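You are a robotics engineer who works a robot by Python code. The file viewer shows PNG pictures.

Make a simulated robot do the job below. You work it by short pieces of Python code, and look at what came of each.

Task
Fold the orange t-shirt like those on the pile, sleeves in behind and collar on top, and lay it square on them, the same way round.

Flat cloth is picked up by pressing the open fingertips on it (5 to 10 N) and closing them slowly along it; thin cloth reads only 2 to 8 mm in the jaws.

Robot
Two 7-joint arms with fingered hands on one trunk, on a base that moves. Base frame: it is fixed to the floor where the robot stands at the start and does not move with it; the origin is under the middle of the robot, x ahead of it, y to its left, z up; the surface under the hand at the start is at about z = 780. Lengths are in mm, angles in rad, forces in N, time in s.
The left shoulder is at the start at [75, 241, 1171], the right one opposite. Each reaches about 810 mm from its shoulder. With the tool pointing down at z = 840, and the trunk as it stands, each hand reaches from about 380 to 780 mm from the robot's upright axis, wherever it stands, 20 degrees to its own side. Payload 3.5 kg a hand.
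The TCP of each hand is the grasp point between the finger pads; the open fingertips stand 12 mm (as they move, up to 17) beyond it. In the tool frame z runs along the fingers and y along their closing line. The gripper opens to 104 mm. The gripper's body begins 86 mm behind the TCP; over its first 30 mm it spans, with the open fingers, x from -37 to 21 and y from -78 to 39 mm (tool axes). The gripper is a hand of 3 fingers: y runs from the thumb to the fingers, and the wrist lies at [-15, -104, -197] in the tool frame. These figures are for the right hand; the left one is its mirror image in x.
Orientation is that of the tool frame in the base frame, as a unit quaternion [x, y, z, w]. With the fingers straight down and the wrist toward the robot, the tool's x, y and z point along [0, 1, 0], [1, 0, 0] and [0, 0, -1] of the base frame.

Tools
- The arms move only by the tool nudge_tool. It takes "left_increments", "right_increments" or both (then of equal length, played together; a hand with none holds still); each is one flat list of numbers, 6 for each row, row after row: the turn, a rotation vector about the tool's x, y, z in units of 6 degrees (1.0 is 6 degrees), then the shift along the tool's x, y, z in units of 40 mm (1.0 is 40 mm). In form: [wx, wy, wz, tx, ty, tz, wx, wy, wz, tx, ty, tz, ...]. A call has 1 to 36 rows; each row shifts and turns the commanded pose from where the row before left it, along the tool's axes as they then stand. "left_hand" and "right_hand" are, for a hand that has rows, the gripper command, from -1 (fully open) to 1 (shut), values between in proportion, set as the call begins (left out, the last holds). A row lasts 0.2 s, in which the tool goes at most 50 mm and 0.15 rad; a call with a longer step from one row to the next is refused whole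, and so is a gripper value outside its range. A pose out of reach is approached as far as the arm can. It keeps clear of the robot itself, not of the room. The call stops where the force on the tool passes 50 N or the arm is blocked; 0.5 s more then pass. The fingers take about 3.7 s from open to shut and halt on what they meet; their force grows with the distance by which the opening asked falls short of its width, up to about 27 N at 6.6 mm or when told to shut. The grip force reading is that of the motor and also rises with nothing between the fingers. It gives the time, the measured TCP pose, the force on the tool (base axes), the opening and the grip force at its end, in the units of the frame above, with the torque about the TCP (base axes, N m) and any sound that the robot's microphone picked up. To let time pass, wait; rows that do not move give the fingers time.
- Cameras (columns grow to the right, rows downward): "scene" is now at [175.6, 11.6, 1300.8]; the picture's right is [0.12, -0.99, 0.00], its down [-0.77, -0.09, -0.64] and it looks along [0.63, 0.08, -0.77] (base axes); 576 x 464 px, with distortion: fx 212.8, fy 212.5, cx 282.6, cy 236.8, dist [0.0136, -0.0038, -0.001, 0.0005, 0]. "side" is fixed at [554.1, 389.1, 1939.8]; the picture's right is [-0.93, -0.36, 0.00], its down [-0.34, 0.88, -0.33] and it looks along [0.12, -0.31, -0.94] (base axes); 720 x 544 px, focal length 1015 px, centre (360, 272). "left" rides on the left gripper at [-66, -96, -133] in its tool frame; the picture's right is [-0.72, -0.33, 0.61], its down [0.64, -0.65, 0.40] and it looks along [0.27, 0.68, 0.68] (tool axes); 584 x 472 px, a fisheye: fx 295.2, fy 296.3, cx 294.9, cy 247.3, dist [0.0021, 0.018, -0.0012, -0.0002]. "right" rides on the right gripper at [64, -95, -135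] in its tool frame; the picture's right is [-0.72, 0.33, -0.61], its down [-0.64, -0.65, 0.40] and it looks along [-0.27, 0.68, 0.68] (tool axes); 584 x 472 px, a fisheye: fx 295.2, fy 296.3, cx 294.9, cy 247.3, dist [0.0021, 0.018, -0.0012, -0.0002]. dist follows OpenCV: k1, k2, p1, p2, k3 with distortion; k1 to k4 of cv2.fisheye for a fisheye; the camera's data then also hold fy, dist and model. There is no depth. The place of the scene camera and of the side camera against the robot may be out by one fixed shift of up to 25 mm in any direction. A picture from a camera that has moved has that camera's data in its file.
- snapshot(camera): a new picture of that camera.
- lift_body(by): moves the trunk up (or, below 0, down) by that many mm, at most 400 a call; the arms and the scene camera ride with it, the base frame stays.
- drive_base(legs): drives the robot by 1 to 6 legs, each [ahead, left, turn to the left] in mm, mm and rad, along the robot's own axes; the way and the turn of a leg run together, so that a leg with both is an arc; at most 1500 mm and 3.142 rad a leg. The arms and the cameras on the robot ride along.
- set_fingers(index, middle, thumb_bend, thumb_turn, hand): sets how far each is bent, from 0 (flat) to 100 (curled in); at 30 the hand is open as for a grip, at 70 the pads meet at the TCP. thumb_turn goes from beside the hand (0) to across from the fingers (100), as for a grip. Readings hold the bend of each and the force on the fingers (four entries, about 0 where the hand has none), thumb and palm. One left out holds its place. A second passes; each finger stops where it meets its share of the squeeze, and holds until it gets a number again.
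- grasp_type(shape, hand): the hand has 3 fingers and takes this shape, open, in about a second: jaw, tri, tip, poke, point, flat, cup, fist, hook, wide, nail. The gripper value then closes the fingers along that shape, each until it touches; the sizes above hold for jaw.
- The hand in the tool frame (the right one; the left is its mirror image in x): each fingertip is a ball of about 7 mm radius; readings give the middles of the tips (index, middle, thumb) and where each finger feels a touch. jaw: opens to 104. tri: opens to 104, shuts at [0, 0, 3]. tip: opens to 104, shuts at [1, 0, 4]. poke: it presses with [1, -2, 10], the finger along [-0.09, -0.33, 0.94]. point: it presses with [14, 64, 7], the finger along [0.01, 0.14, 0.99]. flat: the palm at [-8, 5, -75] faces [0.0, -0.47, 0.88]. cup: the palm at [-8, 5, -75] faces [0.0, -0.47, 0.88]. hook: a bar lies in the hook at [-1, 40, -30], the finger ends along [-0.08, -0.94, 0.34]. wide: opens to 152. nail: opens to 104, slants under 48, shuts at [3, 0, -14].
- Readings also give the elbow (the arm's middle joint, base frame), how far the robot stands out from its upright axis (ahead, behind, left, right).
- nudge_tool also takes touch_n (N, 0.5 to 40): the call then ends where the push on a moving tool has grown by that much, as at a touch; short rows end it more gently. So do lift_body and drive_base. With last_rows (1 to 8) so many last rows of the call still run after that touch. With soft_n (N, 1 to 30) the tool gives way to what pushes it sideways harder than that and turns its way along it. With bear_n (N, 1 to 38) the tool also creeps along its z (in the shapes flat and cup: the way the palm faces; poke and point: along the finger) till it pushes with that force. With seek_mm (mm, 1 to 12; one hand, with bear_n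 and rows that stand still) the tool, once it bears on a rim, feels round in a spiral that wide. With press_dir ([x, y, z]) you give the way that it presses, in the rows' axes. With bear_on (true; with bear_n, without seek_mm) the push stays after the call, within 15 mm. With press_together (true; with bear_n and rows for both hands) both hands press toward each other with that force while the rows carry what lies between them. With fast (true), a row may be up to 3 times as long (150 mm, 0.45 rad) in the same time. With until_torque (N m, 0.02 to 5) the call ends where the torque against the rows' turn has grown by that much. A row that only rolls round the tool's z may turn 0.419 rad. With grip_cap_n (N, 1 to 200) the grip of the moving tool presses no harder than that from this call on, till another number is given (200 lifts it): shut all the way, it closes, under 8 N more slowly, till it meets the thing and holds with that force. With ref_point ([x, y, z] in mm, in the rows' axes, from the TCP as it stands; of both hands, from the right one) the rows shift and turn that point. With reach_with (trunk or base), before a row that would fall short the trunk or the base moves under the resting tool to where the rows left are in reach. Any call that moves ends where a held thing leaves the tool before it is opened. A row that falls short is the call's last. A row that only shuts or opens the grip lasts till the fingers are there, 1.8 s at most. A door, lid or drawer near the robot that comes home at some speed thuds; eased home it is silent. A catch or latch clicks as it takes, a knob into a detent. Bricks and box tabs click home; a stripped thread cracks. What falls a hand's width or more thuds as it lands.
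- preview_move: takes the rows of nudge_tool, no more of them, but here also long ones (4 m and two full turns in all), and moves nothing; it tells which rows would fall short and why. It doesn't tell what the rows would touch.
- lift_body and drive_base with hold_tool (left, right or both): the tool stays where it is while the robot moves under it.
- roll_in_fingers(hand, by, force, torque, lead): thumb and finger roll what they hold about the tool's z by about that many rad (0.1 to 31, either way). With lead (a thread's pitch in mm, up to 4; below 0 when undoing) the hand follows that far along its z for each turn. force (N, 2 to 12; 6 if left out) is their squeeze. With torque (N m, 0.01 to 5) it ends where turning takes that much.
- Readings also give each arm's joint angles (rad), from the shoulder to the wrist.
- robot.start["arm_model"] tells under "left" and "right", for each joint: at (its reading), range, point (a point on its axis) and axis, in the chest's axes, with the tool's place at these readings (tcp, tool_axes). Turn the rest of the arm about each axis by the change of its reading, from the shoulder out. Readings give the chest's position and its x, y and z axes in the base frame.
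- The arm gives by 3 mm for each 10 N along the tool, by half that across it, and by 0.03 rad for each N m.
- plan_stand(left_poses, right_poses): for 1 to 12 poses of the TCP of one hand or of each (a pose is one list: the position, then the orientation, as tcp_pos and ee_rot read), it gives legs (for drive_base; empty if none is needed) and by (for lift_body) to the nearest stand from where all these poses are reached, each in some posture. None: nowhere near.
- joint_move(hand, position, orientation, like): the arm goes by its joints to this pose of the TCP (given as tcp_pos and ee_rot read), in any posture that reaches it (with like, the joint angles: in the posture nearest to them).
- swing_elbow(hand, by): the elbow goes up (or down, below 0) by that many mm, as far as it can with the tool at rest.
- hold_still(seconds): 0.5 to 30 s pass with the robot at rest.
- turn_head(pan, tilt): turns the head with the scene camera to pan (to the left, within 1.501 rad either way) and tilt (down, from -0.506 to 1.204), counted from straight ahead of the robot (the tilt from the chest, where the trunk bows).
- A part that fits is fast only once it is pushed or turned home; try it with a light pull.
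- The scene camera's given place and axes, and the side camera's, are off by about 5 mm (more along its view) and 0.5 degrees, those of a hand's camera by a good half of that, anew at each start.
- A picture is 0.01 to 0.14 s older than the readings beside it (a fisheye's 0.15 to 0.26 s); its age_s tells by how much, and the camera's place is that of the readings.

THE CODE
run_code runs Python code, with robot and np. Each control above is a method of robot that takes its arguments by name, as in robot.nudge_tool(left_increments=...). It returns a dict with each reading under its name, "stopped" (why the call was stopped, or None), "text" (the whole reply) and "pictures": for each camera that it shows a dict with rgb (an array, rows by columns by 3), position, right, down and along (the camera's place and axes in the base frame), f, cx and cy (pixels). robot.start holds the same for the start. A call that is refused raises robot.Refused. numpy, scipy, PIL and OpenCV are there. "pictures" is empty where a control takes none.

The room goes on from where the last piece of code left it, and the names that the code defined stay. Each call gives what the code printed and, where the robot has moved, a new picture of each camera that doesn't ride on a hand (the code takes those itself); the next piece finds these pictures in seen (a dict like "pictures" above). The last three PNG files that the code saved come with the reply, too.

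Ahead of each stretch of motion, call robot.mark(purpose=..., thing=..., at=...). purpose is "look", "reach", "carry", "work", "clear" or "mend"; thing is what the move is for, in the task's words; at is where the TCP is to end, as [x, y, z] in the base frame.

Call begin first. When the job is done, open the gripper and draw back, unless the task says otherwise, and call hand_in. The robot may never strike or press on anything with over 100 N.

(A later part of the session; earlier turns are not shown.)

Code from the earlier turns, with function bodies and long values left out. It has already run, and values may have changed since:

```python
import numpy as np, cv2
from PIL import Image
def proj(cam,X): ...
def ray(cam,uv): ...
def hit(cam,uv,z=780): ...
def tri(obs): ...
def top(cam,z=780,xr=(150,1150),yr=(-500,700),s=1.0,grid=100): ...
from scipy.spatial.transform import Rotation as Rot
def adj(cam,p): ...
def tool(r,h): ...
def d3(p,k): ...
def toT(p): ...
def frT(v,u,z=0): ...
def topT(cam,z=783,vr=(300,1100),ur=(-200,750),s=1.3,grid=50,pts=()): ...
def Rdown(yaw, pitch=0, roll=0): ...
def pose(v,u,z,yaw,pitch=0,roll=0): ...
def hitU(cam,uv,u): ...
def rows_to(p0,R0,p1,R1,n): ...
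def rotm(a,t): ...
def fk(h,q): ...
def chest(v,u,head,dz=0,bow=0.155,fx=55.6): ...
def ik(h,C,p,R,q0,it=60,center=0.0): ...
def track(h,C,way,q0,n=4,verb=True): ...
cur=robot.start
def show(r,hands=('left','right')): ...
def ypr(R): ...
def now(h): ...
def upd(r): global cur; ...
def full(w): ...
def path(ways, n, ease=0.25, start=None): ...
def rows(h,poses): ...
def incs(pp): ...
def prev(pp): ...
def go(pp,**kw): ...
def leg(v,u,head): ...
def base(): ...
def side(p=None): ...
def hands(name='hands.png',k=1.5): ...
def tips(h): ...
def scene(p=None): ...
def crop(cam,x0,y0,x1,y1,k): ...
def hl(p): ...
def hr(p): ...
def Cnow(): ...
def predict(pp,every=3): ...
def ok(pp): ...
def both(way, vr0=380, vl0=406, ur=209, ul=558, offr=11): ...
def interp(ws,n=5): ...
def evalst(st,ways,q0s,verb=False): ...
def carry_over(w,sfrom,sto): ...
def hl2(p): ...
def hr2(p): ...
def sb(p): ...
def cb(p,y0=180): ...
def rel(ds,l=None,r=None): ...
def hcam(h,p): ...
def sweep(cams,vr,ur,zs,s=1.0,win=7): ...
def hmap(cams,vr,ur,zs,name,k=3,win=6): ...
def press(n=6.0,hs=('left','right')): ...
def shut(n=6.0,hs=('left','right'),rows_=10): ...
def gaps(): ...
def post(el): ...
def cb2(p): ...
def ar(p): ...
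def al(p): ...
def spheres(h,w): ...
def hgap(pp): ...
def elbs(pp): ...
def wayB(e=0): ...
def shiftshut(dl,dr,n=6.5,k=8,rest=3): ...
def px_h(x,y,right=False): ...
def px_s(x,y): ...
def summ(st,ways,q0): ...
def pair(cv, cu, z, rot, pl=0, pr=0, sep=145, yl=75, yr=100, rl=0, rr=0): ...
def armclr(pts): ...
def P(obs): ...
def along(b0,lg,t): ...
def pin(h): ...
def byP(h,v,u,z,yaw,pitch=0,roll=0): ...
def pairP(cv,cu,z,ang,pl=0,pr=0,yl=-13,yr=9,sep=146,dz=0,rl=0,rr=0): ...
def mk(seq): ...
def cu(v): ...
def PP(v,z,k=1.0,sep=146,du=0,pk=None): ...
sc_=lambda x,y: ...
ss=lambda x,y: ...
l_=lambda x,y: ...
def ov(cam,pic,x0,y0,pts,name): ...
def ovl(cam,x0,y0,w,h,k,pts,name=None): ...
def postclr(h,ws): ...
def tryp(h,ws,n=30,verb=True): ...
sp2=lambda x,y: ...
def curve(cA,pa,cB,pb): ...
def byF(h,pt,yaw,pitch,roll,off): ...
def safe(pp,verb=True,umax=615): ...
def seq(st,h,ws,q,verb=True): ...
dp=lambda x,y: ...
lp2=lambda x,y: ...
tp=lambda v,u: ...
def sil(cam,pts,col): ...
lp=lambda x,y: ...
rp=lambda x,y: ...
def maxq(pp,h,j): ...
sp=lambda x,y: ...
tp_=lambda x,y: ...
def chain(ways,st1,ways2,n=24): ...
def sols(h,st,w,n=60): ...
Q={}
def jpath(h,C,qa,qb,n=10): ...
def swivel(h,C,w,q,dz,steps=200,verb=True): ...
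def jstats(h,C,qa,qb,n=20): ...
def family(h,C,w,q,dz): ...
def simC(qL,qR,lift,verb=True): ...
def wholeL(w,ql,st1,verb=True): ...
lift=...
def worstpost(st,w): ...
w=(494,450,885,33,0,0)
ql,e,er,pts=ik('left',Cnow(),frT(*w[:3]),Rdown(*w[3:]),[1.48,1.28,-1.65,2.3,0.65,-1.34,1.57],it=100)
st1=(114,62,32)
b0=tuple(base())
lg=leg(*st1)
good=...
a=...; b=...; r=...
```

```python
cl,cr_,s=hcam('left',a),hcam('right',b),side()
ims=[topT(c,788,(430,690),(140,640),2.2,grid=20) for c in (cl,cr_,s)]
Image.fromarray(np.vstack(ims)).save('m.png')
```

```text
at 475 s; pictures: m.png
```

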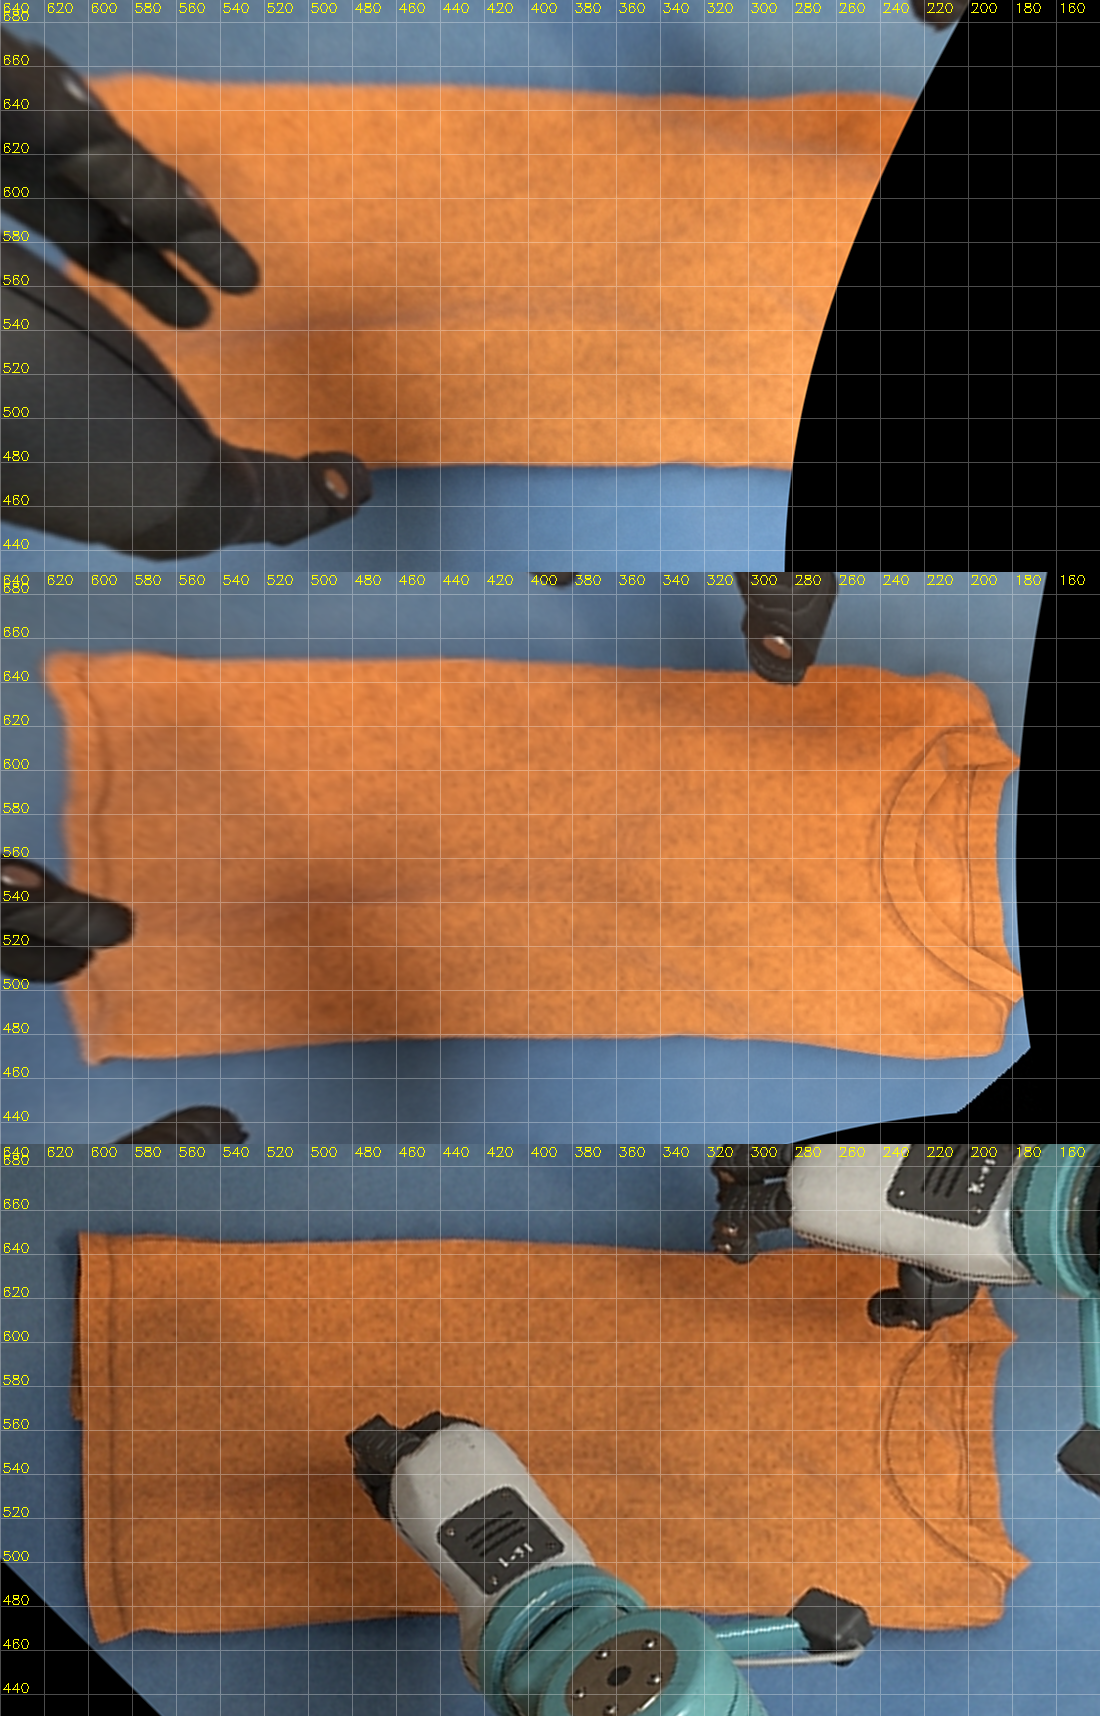

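```python
for yl,yr in ((76,98),(74,100),(72,102),(74,102)):
    print(yl,yr,round(hgap({'left':[full((497,395,796,yl))],'right':[full((629,395,796,yr))]})))
ways={'left':[(493,415,862,60,0,0),(496,396,825,73,0,0),(497,395,799,74,0,0)],'right':[(630,370,865,88,0,0),(630,393,826,100,0,0),(629,395,799,101,0,0)]}
pp=path(ways,18);safe(pp);prev(pp)
```

```text
76 98 -7
74 100 1
72 102 9
74 102 5
left ik 0 maxu 573 handu 492 armpost 477 handpost 405 minz 996 elb [ 252.  489. 1035.] [ 1.25  0.26 -1.58  1.64  0.55 -1.82  2.09]
right ik 0 maxu 295 handu 447 armpost 88 handpost 296 minz 996 elb [ 537.   51. 1048.] [ 1.28  0.06 -1.22  0.73  1.47 -0.92 -0.75]
hgap 3 reach True => safe False
left_increments max step 11.5 mm 3.9 deg
right_increments max step 12.2 mm 3.6 deg
every row is in reach
at 475 s; pictures: scene, side
```

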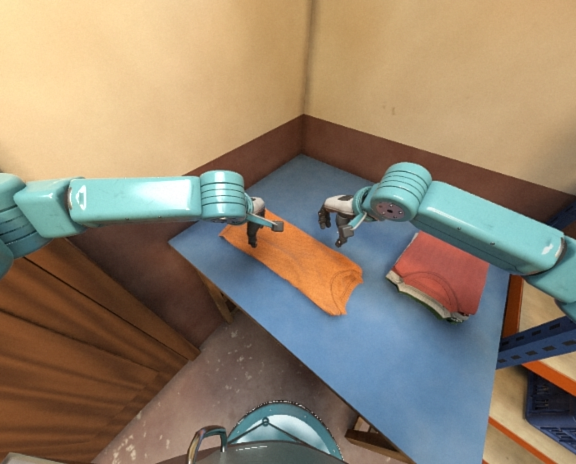

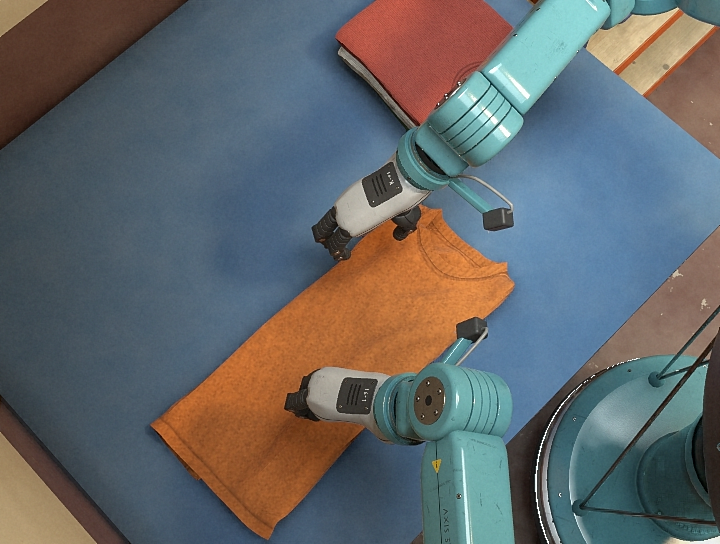

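```python
ways={'left':[(491,415,862,58,0,0),(494.5,396,825,71.5,0,0),(495.5,395,799,73.5,0,0)],'right':[(632,370,865,88,0,0),(632,393,826,100.5,0,0),(631,395,799,101.5,0,0)]}
pp=path(ways,14)
if safe(pp):
    robot.mark(purpose='reach',thing='orange t-shirt',at=[float(x) for x in frT(495.5,395,796)])
    go(pp);a,b=hands()
    for h in('left','right'):print(h,np.round(tips(h),1).tolist())
```

```text
left ik 0 maxu 573 handu 491 armpost 478 handpost 406 minz 996 elb [ 250.  490. 1035.] [ 1.25  0.27 -1.58  1.65  0.55 -1.82  2.09]
right ik 0 maxu 296 handu 447 armpost 88 handpost 297 minz 996 elb [ 536.   54. 1050.] [ 1.28  0.05 -1.22  0.7   1.48 -0.93 -0.78]
hgap 8 reach True => safe True
t 478.1 stopped None
  left [495.5 395.  798.7] ypr [73.5  0.1 -0.1] F [-0.3, 0.2, 0.0] w 50.0 gf 0.1 elb [ 249.  489. 1032.] q [ 1.24  0.26 -1.57  1.65  0.53 -1.83  2.08]
  right [630.9 394.5 798.8] ypr [ 1.014e+02 -1.000e-01 -4.000e-01] F [-1.0, 0.4, 0.4] w 50.0 gf 0.0 elb [ 535.   53. 1047.] q [ 1.27  0.05 -1.19  0.71  1.44 -0.94 -0.78]
left [[510.1, 423.6, 794.8], [494.7, 428.9, 795.2], [486.1, 363.4, 795.4]]
right [[618.3, 424.1, 795.0], [635.5, 428.4, 794.9], [637.5, 362.6, 795.7]]
at 478 s; pictures: scene, side, hands.png
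```

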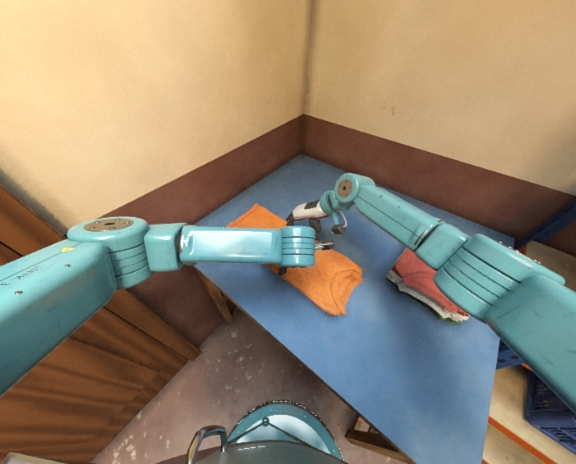

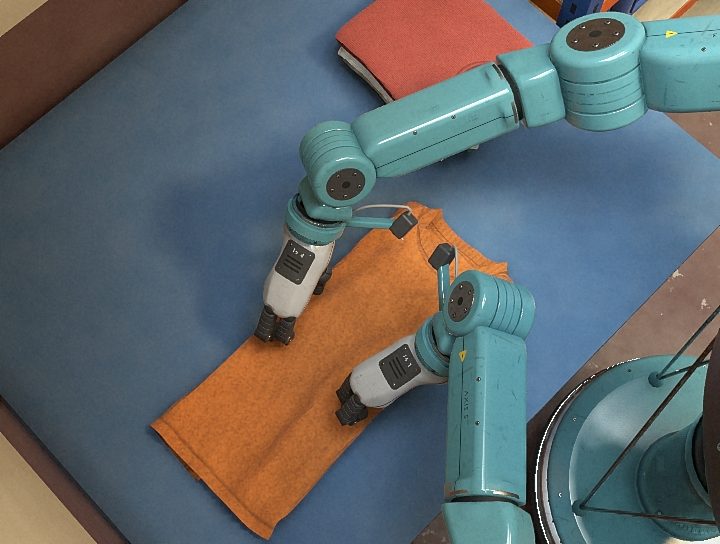

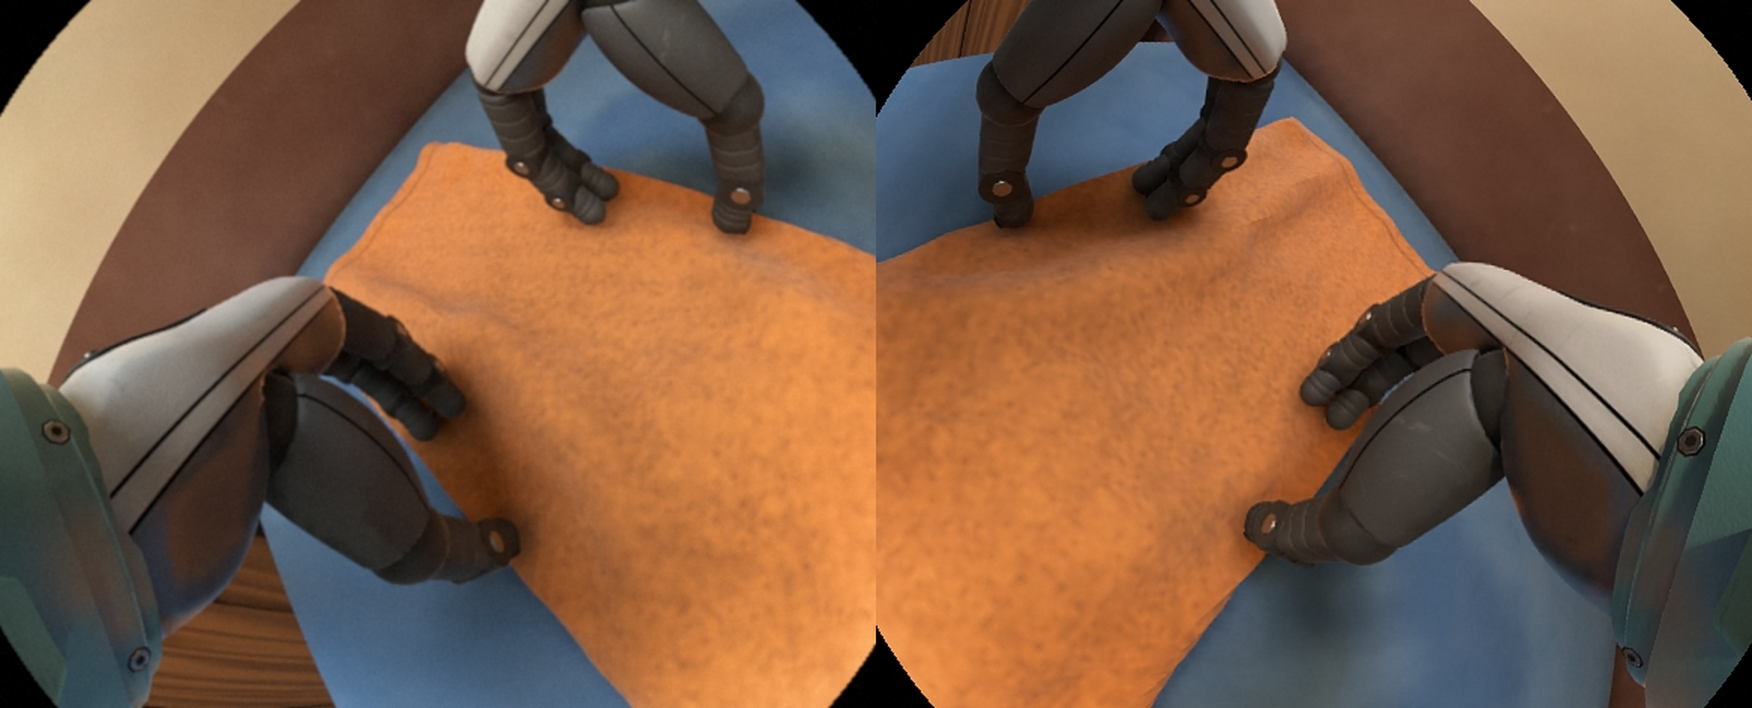

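```python
cl,cr_=hcam('left',a),hcam('right',b)
pts=[t for h in('left','right') for t in tips(h)]
ims=[topT(c,788,(455,675),(310,480),4.5,grid=10,pts=pts) for c in (cl,cr_)]
Image.fromarray(np.hstack(ims)).save('m.png')
def crop(p,x0,y0,w,h,k=5): return np.array(Image.fromarray(p['rgb'][y0:y0+h,x0:x0+w]).resize((w*k,h*k),Image.LANCZOS))
Image.fromarray(np.hstack([crop(a,350,80,180,110),crop(b,50,80,180,110)])).save('c.png')
```

```text
at 478 s; pictures: m.png, c.png
```

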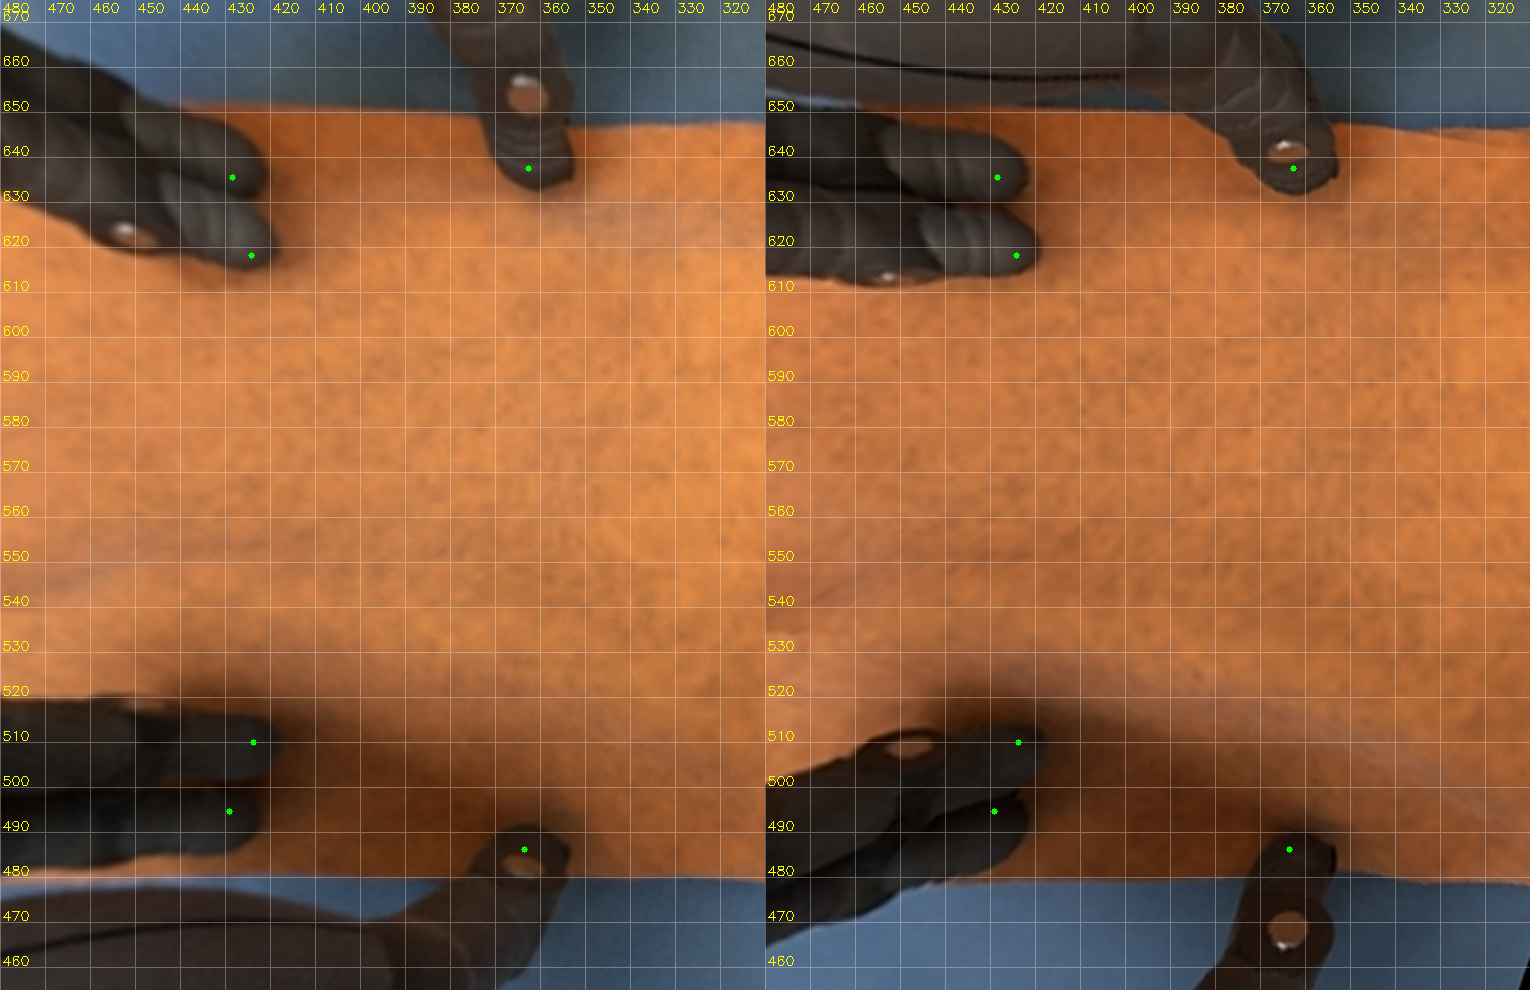

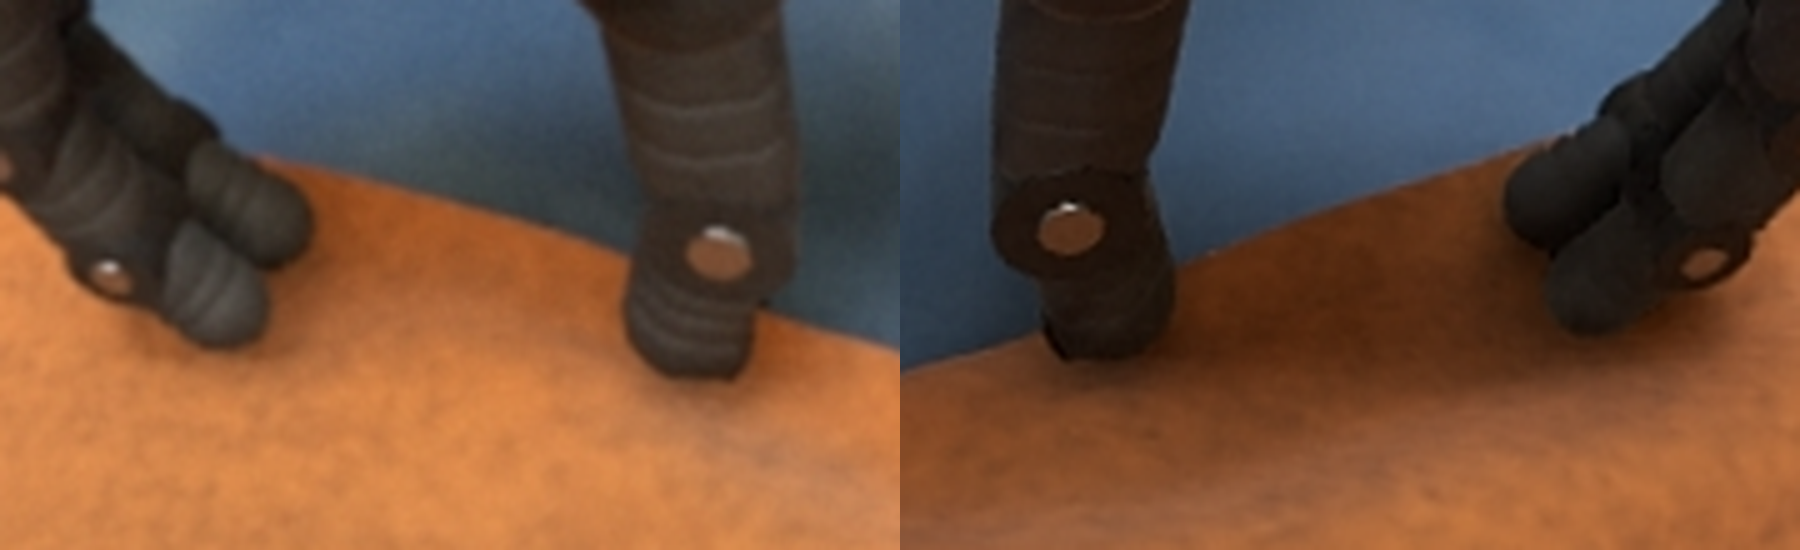

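```python
pp=path({'left':[(496.5,395,802,73.5,0,0),(500,395,801.5,73.5,0,0),(500.5,395,797.5,73.5,0,0)],'right':[(631,394.5,798.5,101.5,0,0),(631,394.5,798,101.5,0,0),(631,394.5,797.5,101.5,0,0)]},4,ease=0)
print(hgap(pp),ok(pp))
if ok(pp):
    go(pp);press(7.0);gaps();a,b=hands()
```

```text
3.1036545877552015 True
t 479.4 stopped None
  left [500.2 395.7 798.3] ypr [73.5 -0.1  0.1] F [-0.3, -0.2, 0.3] w 50.0 gf 0.1 elb [ 251.  487. 1032.] q [ 1.24  0.26 -1.56  1.62  0.54 -1.82  2.06]
  right [630.7 394.9 797.7] ypr [1.014e+02 1.000e-01 4.000e-01] F [0.0, 0.3, 0.8] w 50.0 gf 0.1 elb [ 532.   56. 1047.] q [ 1.27  0.04 -1.18  0.68  1.46 -0.94 -0.8 ]
t 480.8 stopped None
  left [500.7 395.7 795.3] ypr [73.6  0.3 -0. ] F [-0.7, 0.4, 6.9] w 49.3 gf 0.0 elb [ 252.  485. 1030.] q [ 1.23  0.25 -1.56  1.61  0.53 -1.81  2.07]
  right [631.  396.  794.1] ypr [101.3   0.5   0.3] F [-0.3, -0.6, 7.0] w 49.0 gf 0.1 elb [ 530.   58. 1046.] q [ 1.26  0.03 -1.16  0.65  1.47 -0.93 -0.83]
  left [[-5.8, 31.6, 4.0], [10.4, 32.3, 3.6], [0.1, -32.9, 3.2]] gaps [50.8 52. ]
  right [[5.4, 31.3, 4.3], [-11.2, 32.3, 3.9], [-0.2, -32.6, 3.1]] gaps [50.2 51.8]
at 481 s; pictures: scene, side, hands.png
```

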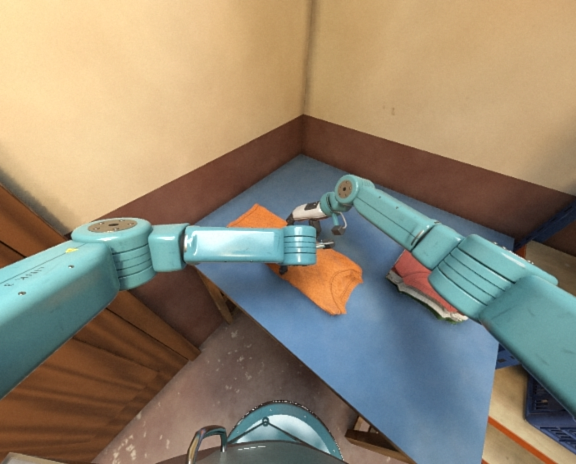

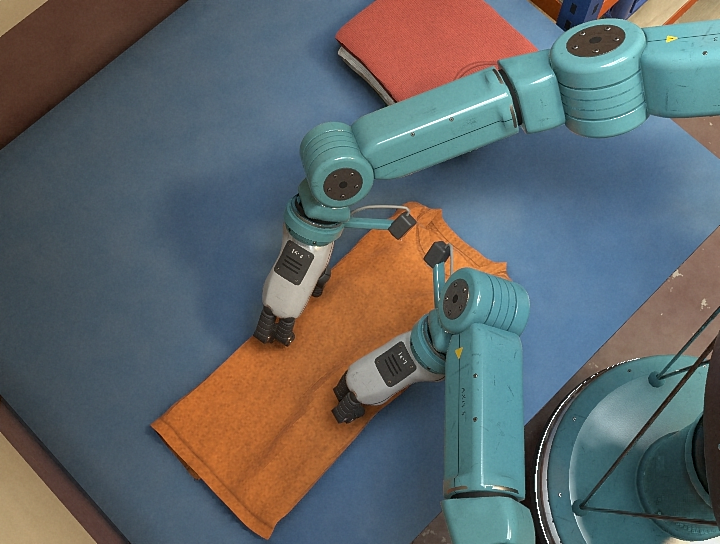

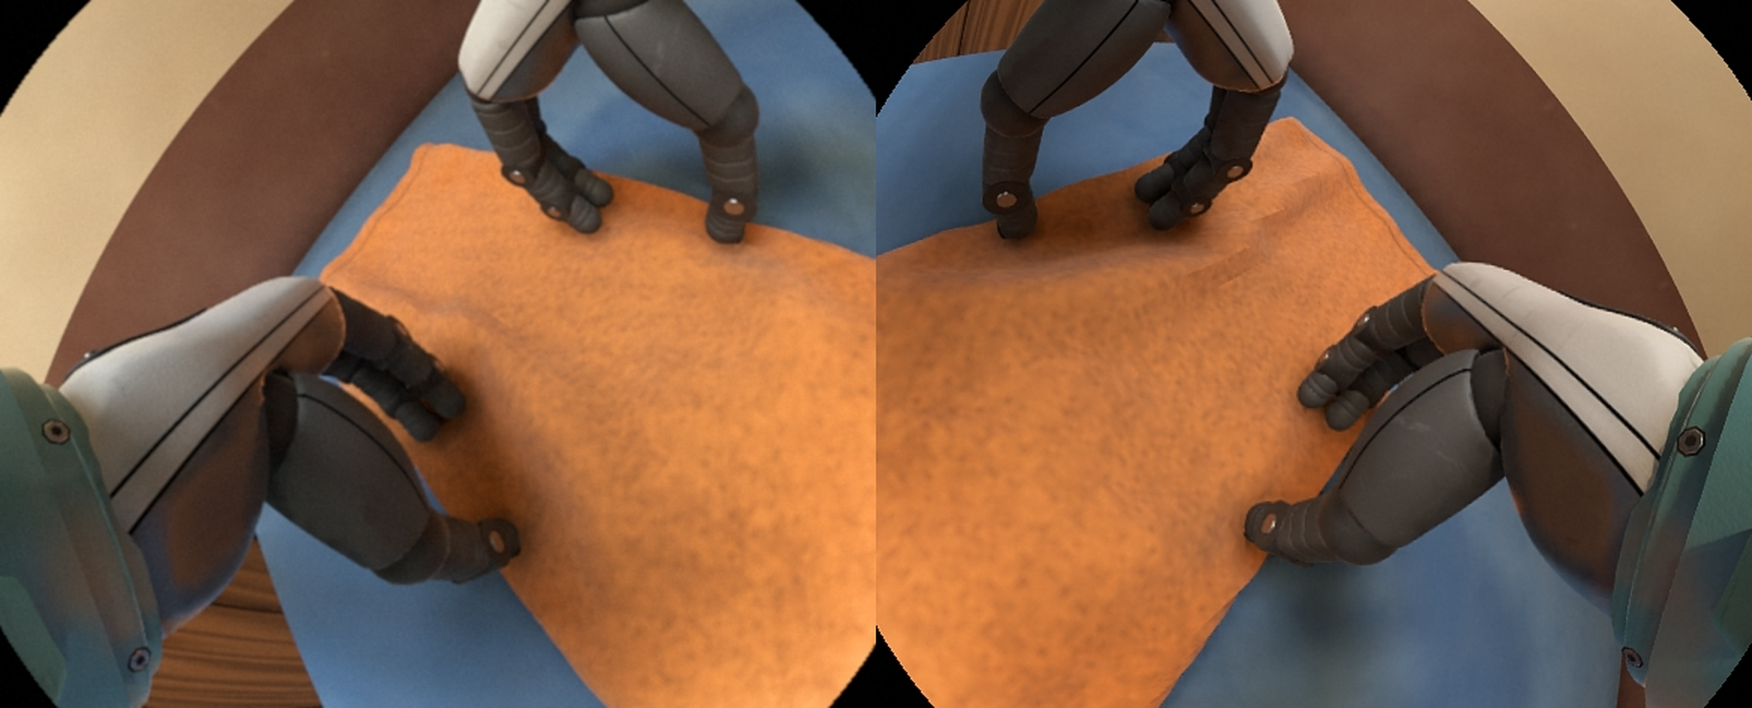

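```python
shut(7.0);a,b=hands()
for h in('left','right'):print(h,np.round(tips(h),1).tolist())
```

```text
t 485.6 stopped None
  left [501.  395.1 794.8] ypr [73.4 -0.1 -0. ] F [-0.3, -1.1, 7.4] w 3.1 gf 27.1 elb [ 251.  486. 1030.] q [ 1.23  0.25 -1.56  1.61  0.53 -1.81  2.06]
  right [630.3 396.5 794.4] ypr [101.4   0.4   0.2] F [0.2, 2.0, 5.5] w 0.0 gf 27.1 elb [ 530.   58. 1046.] q [ 1.26  0.03 -1.17  0.66  1.46 -0.93 -0.83]
  left [[-3.8, 10.2, 2.9], [12.8, 6.5, 3.9], [-0.2, -7.5, 3.0]] gaps [4.1 5.1]
  right [[8.2, 7.3, 3.0], [-11.5, 1.2, 3.3], [1.9, -3.4, 3.1]] gaps [-1.6  0.2]
left [[507.5, 403.8, 791.9], [490.6, 404.9, 790.9], [499.0, 387.8, 791.8]]
right [[620.8, 402.1, 791.5], [641.3, 400.0, 791.1], [629.1, 392.9, 791.3]]
at 486 s; pictures: scene, side, hands.png
```

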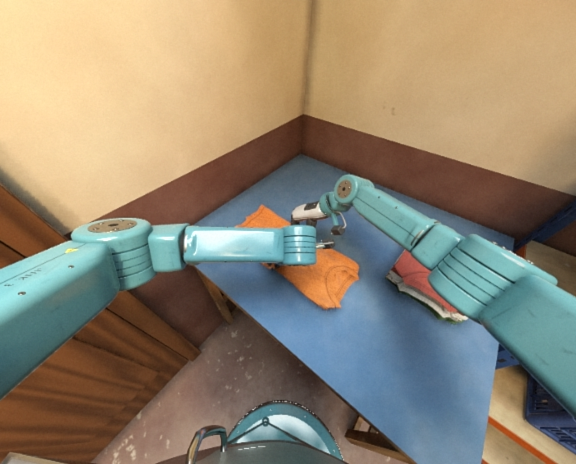

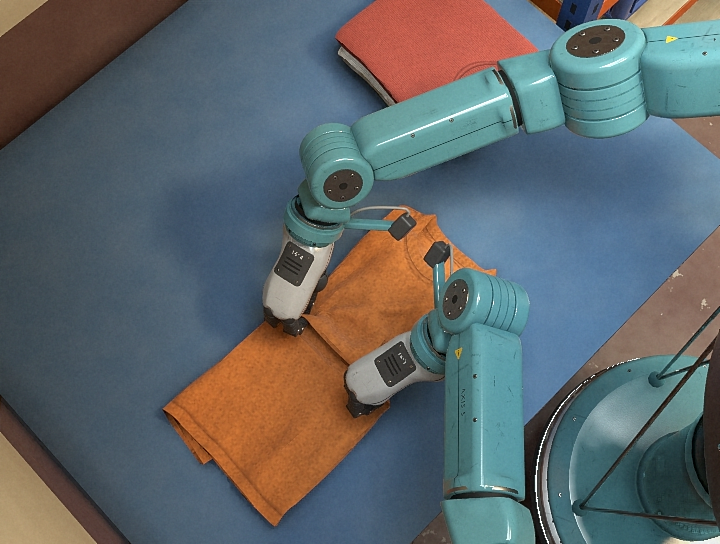

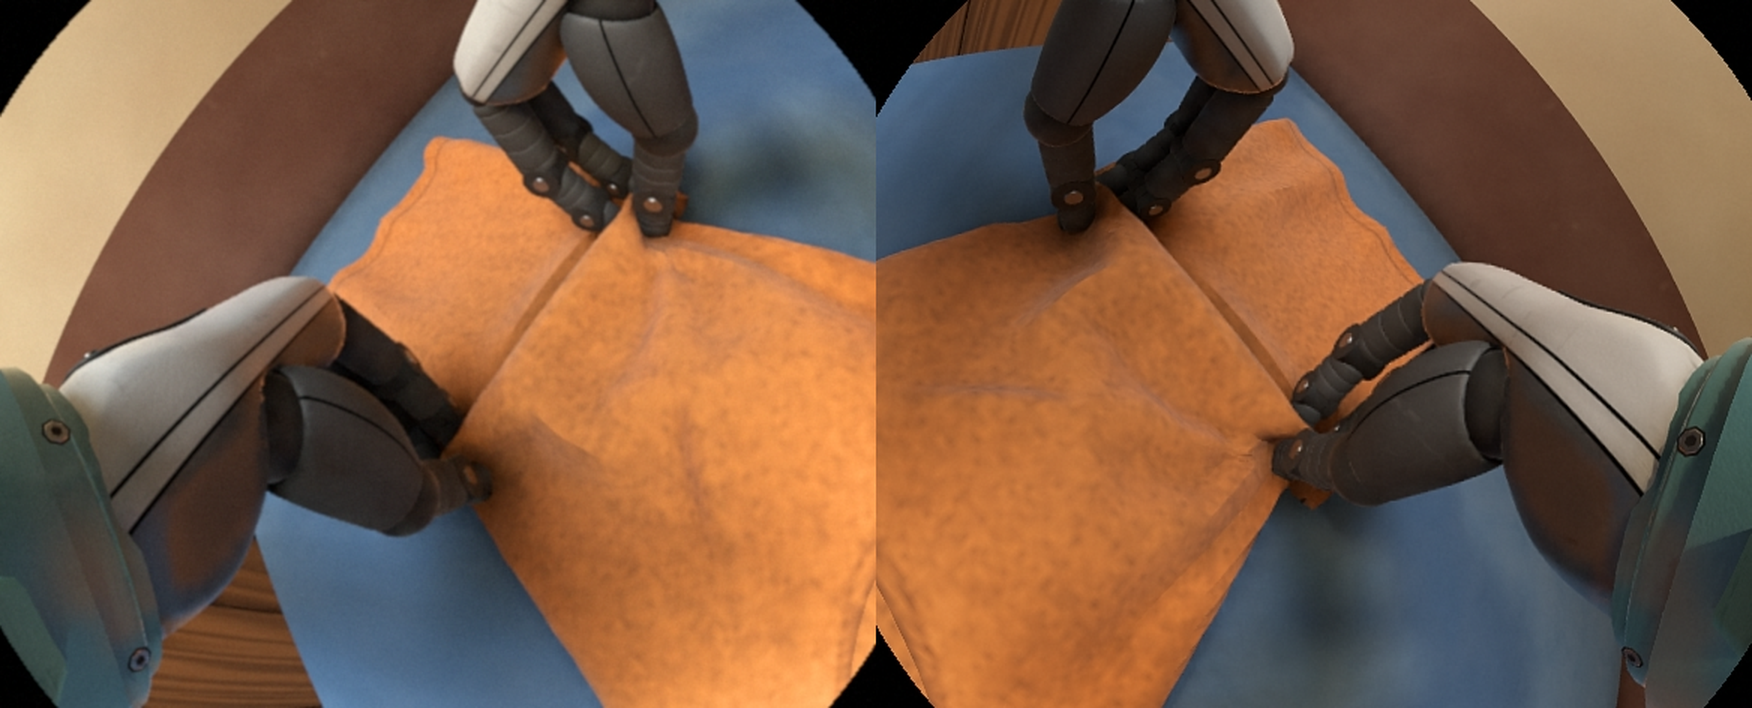

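```python
Image.fromarray(np.vstack([np.hstack([crop(a,350,80,160,110),crop(b,70,80,160,110)]),np.hstack([crop(a,230,250,160,110),crop(b,210,250,160,110)])])).save('c.png')
s=side();Image.fromarray(topT(s,788,(430,690),(140,640),2.8,grid=20)).save('m.png')
print(cur['left_finger forces'],cur['right_finger forces'])
```

```text
[0.0, 0.0, 0.1, 0.0, 0.0, 0.1] [0.1, 0.1, 0.0, 0.0, 0.0, 0.1]
at 486 s; pictures: c.png, m.png
```

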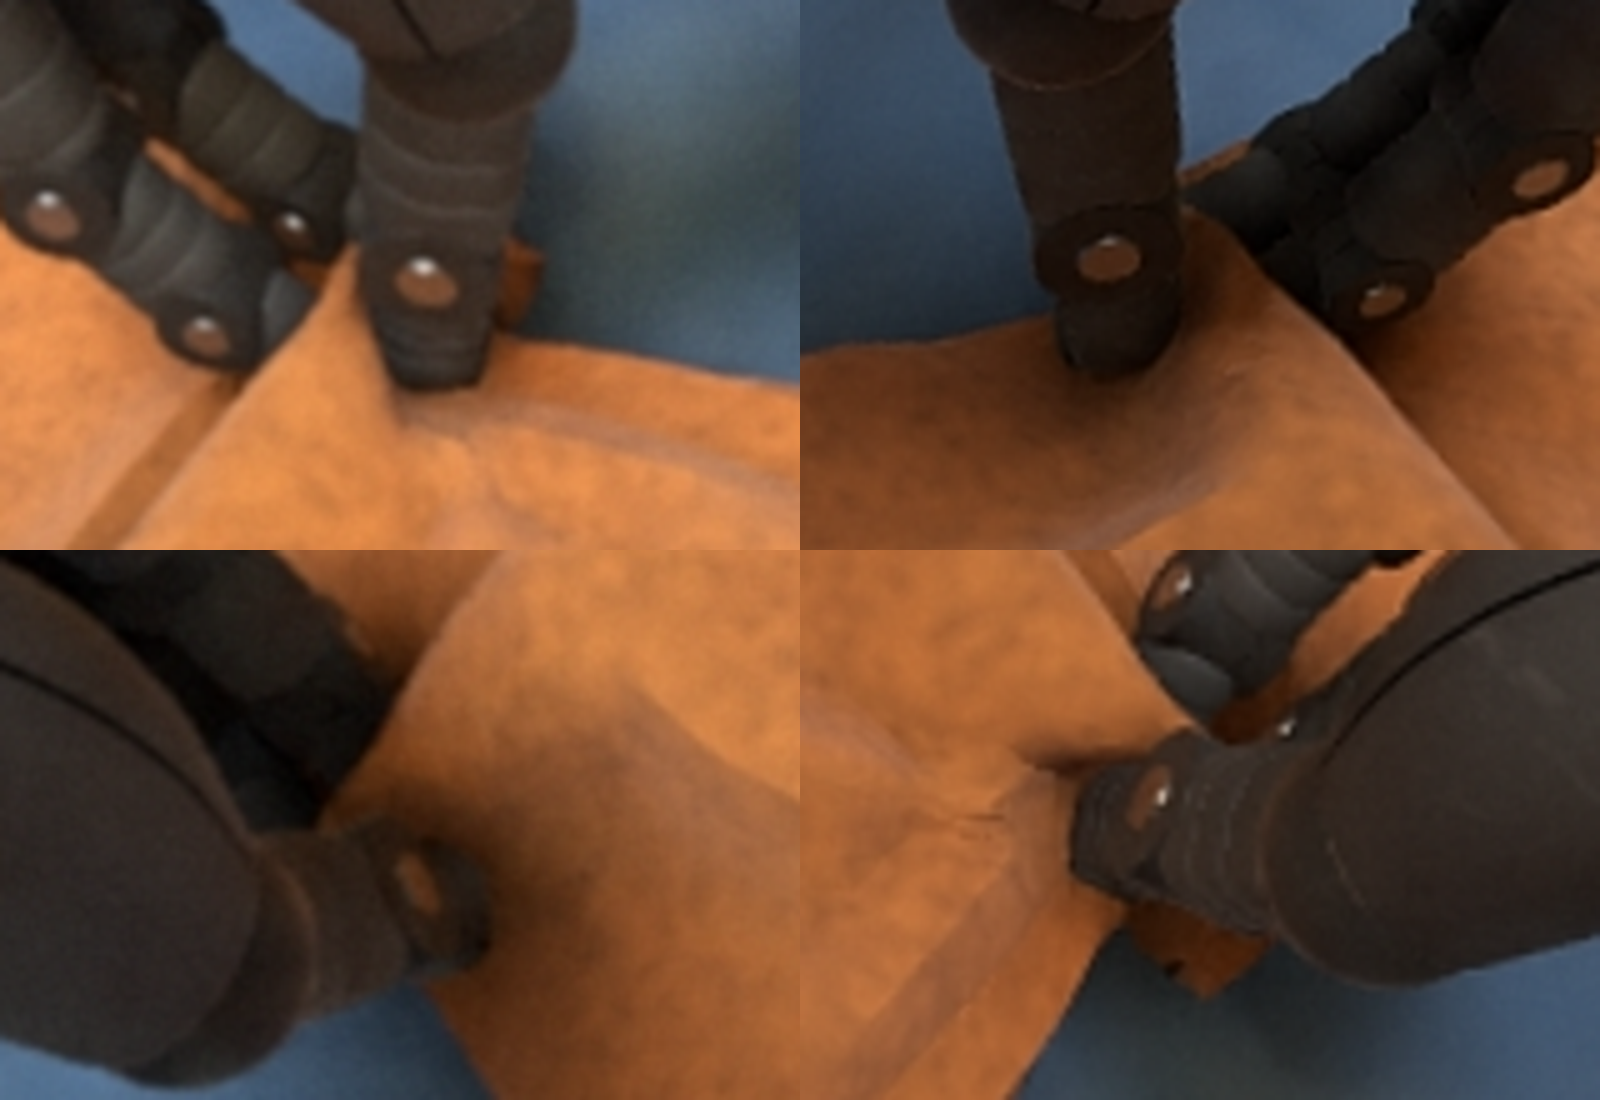

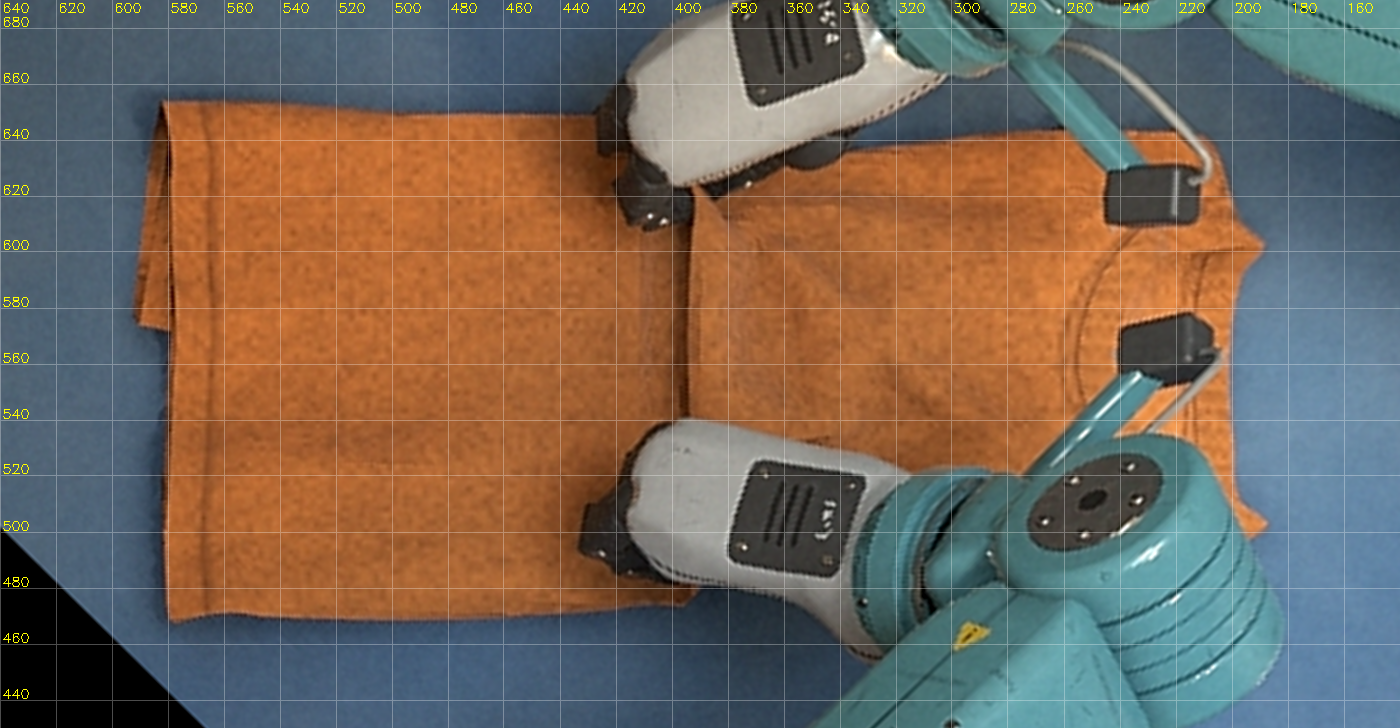

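```python
OFF={'left':np.zeros(3),'right':np.zeros(3)};SEP=130
def PR(cv,cu_,z,ang,pl=0,pr=0,rl=0,rr=0,yl=-17,yr=12,sep=None,dz=0):
    sep=SEP if sep is None else sep
    a_=np.radians(ang);l=np.array([-np.sin(a_),np.cos(a_)]);c=np.array([cv,cu_])
    return np.r_[c+l*sep/2,z+dz,ang+yl,pl,rl],np.r_[c-l*sep/2,z,ang+yr,pr,rr]
def safe2(pp,gmin=2,umax=615):
    good=True;C=Cnow()
    for h,w in pp.items():
        q=np.array(cur[h+'_joint angles']);worst=0;mu=-1e9;pc=1e9;mz=1e9
        for a_ in w:
            q,e,er,pts=ik(h,C,frT(*a_[:3]),Rdown(*a_[3:]),q);worst=max(worst,e+100*er)
            mu=max(mu,toT(pts[3])[1],toT(pts[5])[1]);pc=min(pc,armclr(pts));mz=min(mz,pts[3][2],pts[5][2])
        hc=postclr(h,w);hu=max(toT(c)[1]+rad for a_ in w for c,rad in spheres(h,a_))
        print(h,'ik %.0f maxu %.0f handu %.0f armpost %.0f handpost %.0f minz %.0f'%(worst,mu,hu,pc,hc,mz),'elb',toT(pts[3]).round(0),q.round(2))
        good&=bool(mu<=umax and pc>=62 and hc>=15 and hu<690 and mz>850)
    q=dict(pp);n=len(next(iter(pp.values())))
    for h in('left','right'):
        if h not in q:q[h]=np.array([now(h)]*n)
    g=hgap(q);good&=bool(g>=gmin);o=ok(pp);print('hgap %.0f'%g,'reach',o,'=> safe',good and o);return good and o
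pp=path(mk([PR(565.5,395.8,830,90),PR(565,394,905,90)]),10)
if safe2(pp):
    robot.mark(purpose='work',thing='orange t-shirt',at=[float(x) for x in frT(630,394,905)])
    go(pp);gaps();a,b=hands()
```

```text
left ik 0 maxu 505 handu 447 armpost 476 handpost 403 minz 997 elb [ 266.  505. 1096.] [ 1.46  0.28 -1.5   1.78  0.77 -1.98  2.07]
right ik 0 maxu 297 handu 448 armpost 193 handpost 380 minz 996 elb [ 562.   36. 1089.] [ 1.41  0.15 -1.17  0.95  1.44 -1.1  -0.56]
hgap 3 reach True => safe True
t 487.9 stopped None
  left [499.5 394.  900.6] ypr [72.9 -0.1  0.1] F [-0.3, -0.1, -0.9] w 2.4 gf 27.4 elb [ 271.  509. 1118.] q [ 1.55  0.28 -1.61  1.78  0.86 -1.9   2.15]
  right [630.2 393.2 901.1] ypr [ 1.02e+02 -2.00e-01  1.00e-01] F [-0.5, 0.5, 0.1] w 0.0 gf 27.1 elb [ 562.   36. 1085.] q [ 1.4   0.15 -1.15  0.96  1.43 -1.11 -0.56]
  left [[-3.8, 10.2, 2.9], [12.1, 5.9, 3.5], [-1.1, -5.9, 1.3]] gaps [2.4 3.8]
  right [[7.5, 9.4, 2.8], [-11.7, 0.2, 3.8], [1.9, -2.9, 2.8]] gaps [-0.5 -0. ]
at 488 s; pictures: scene, side, hands.png
```

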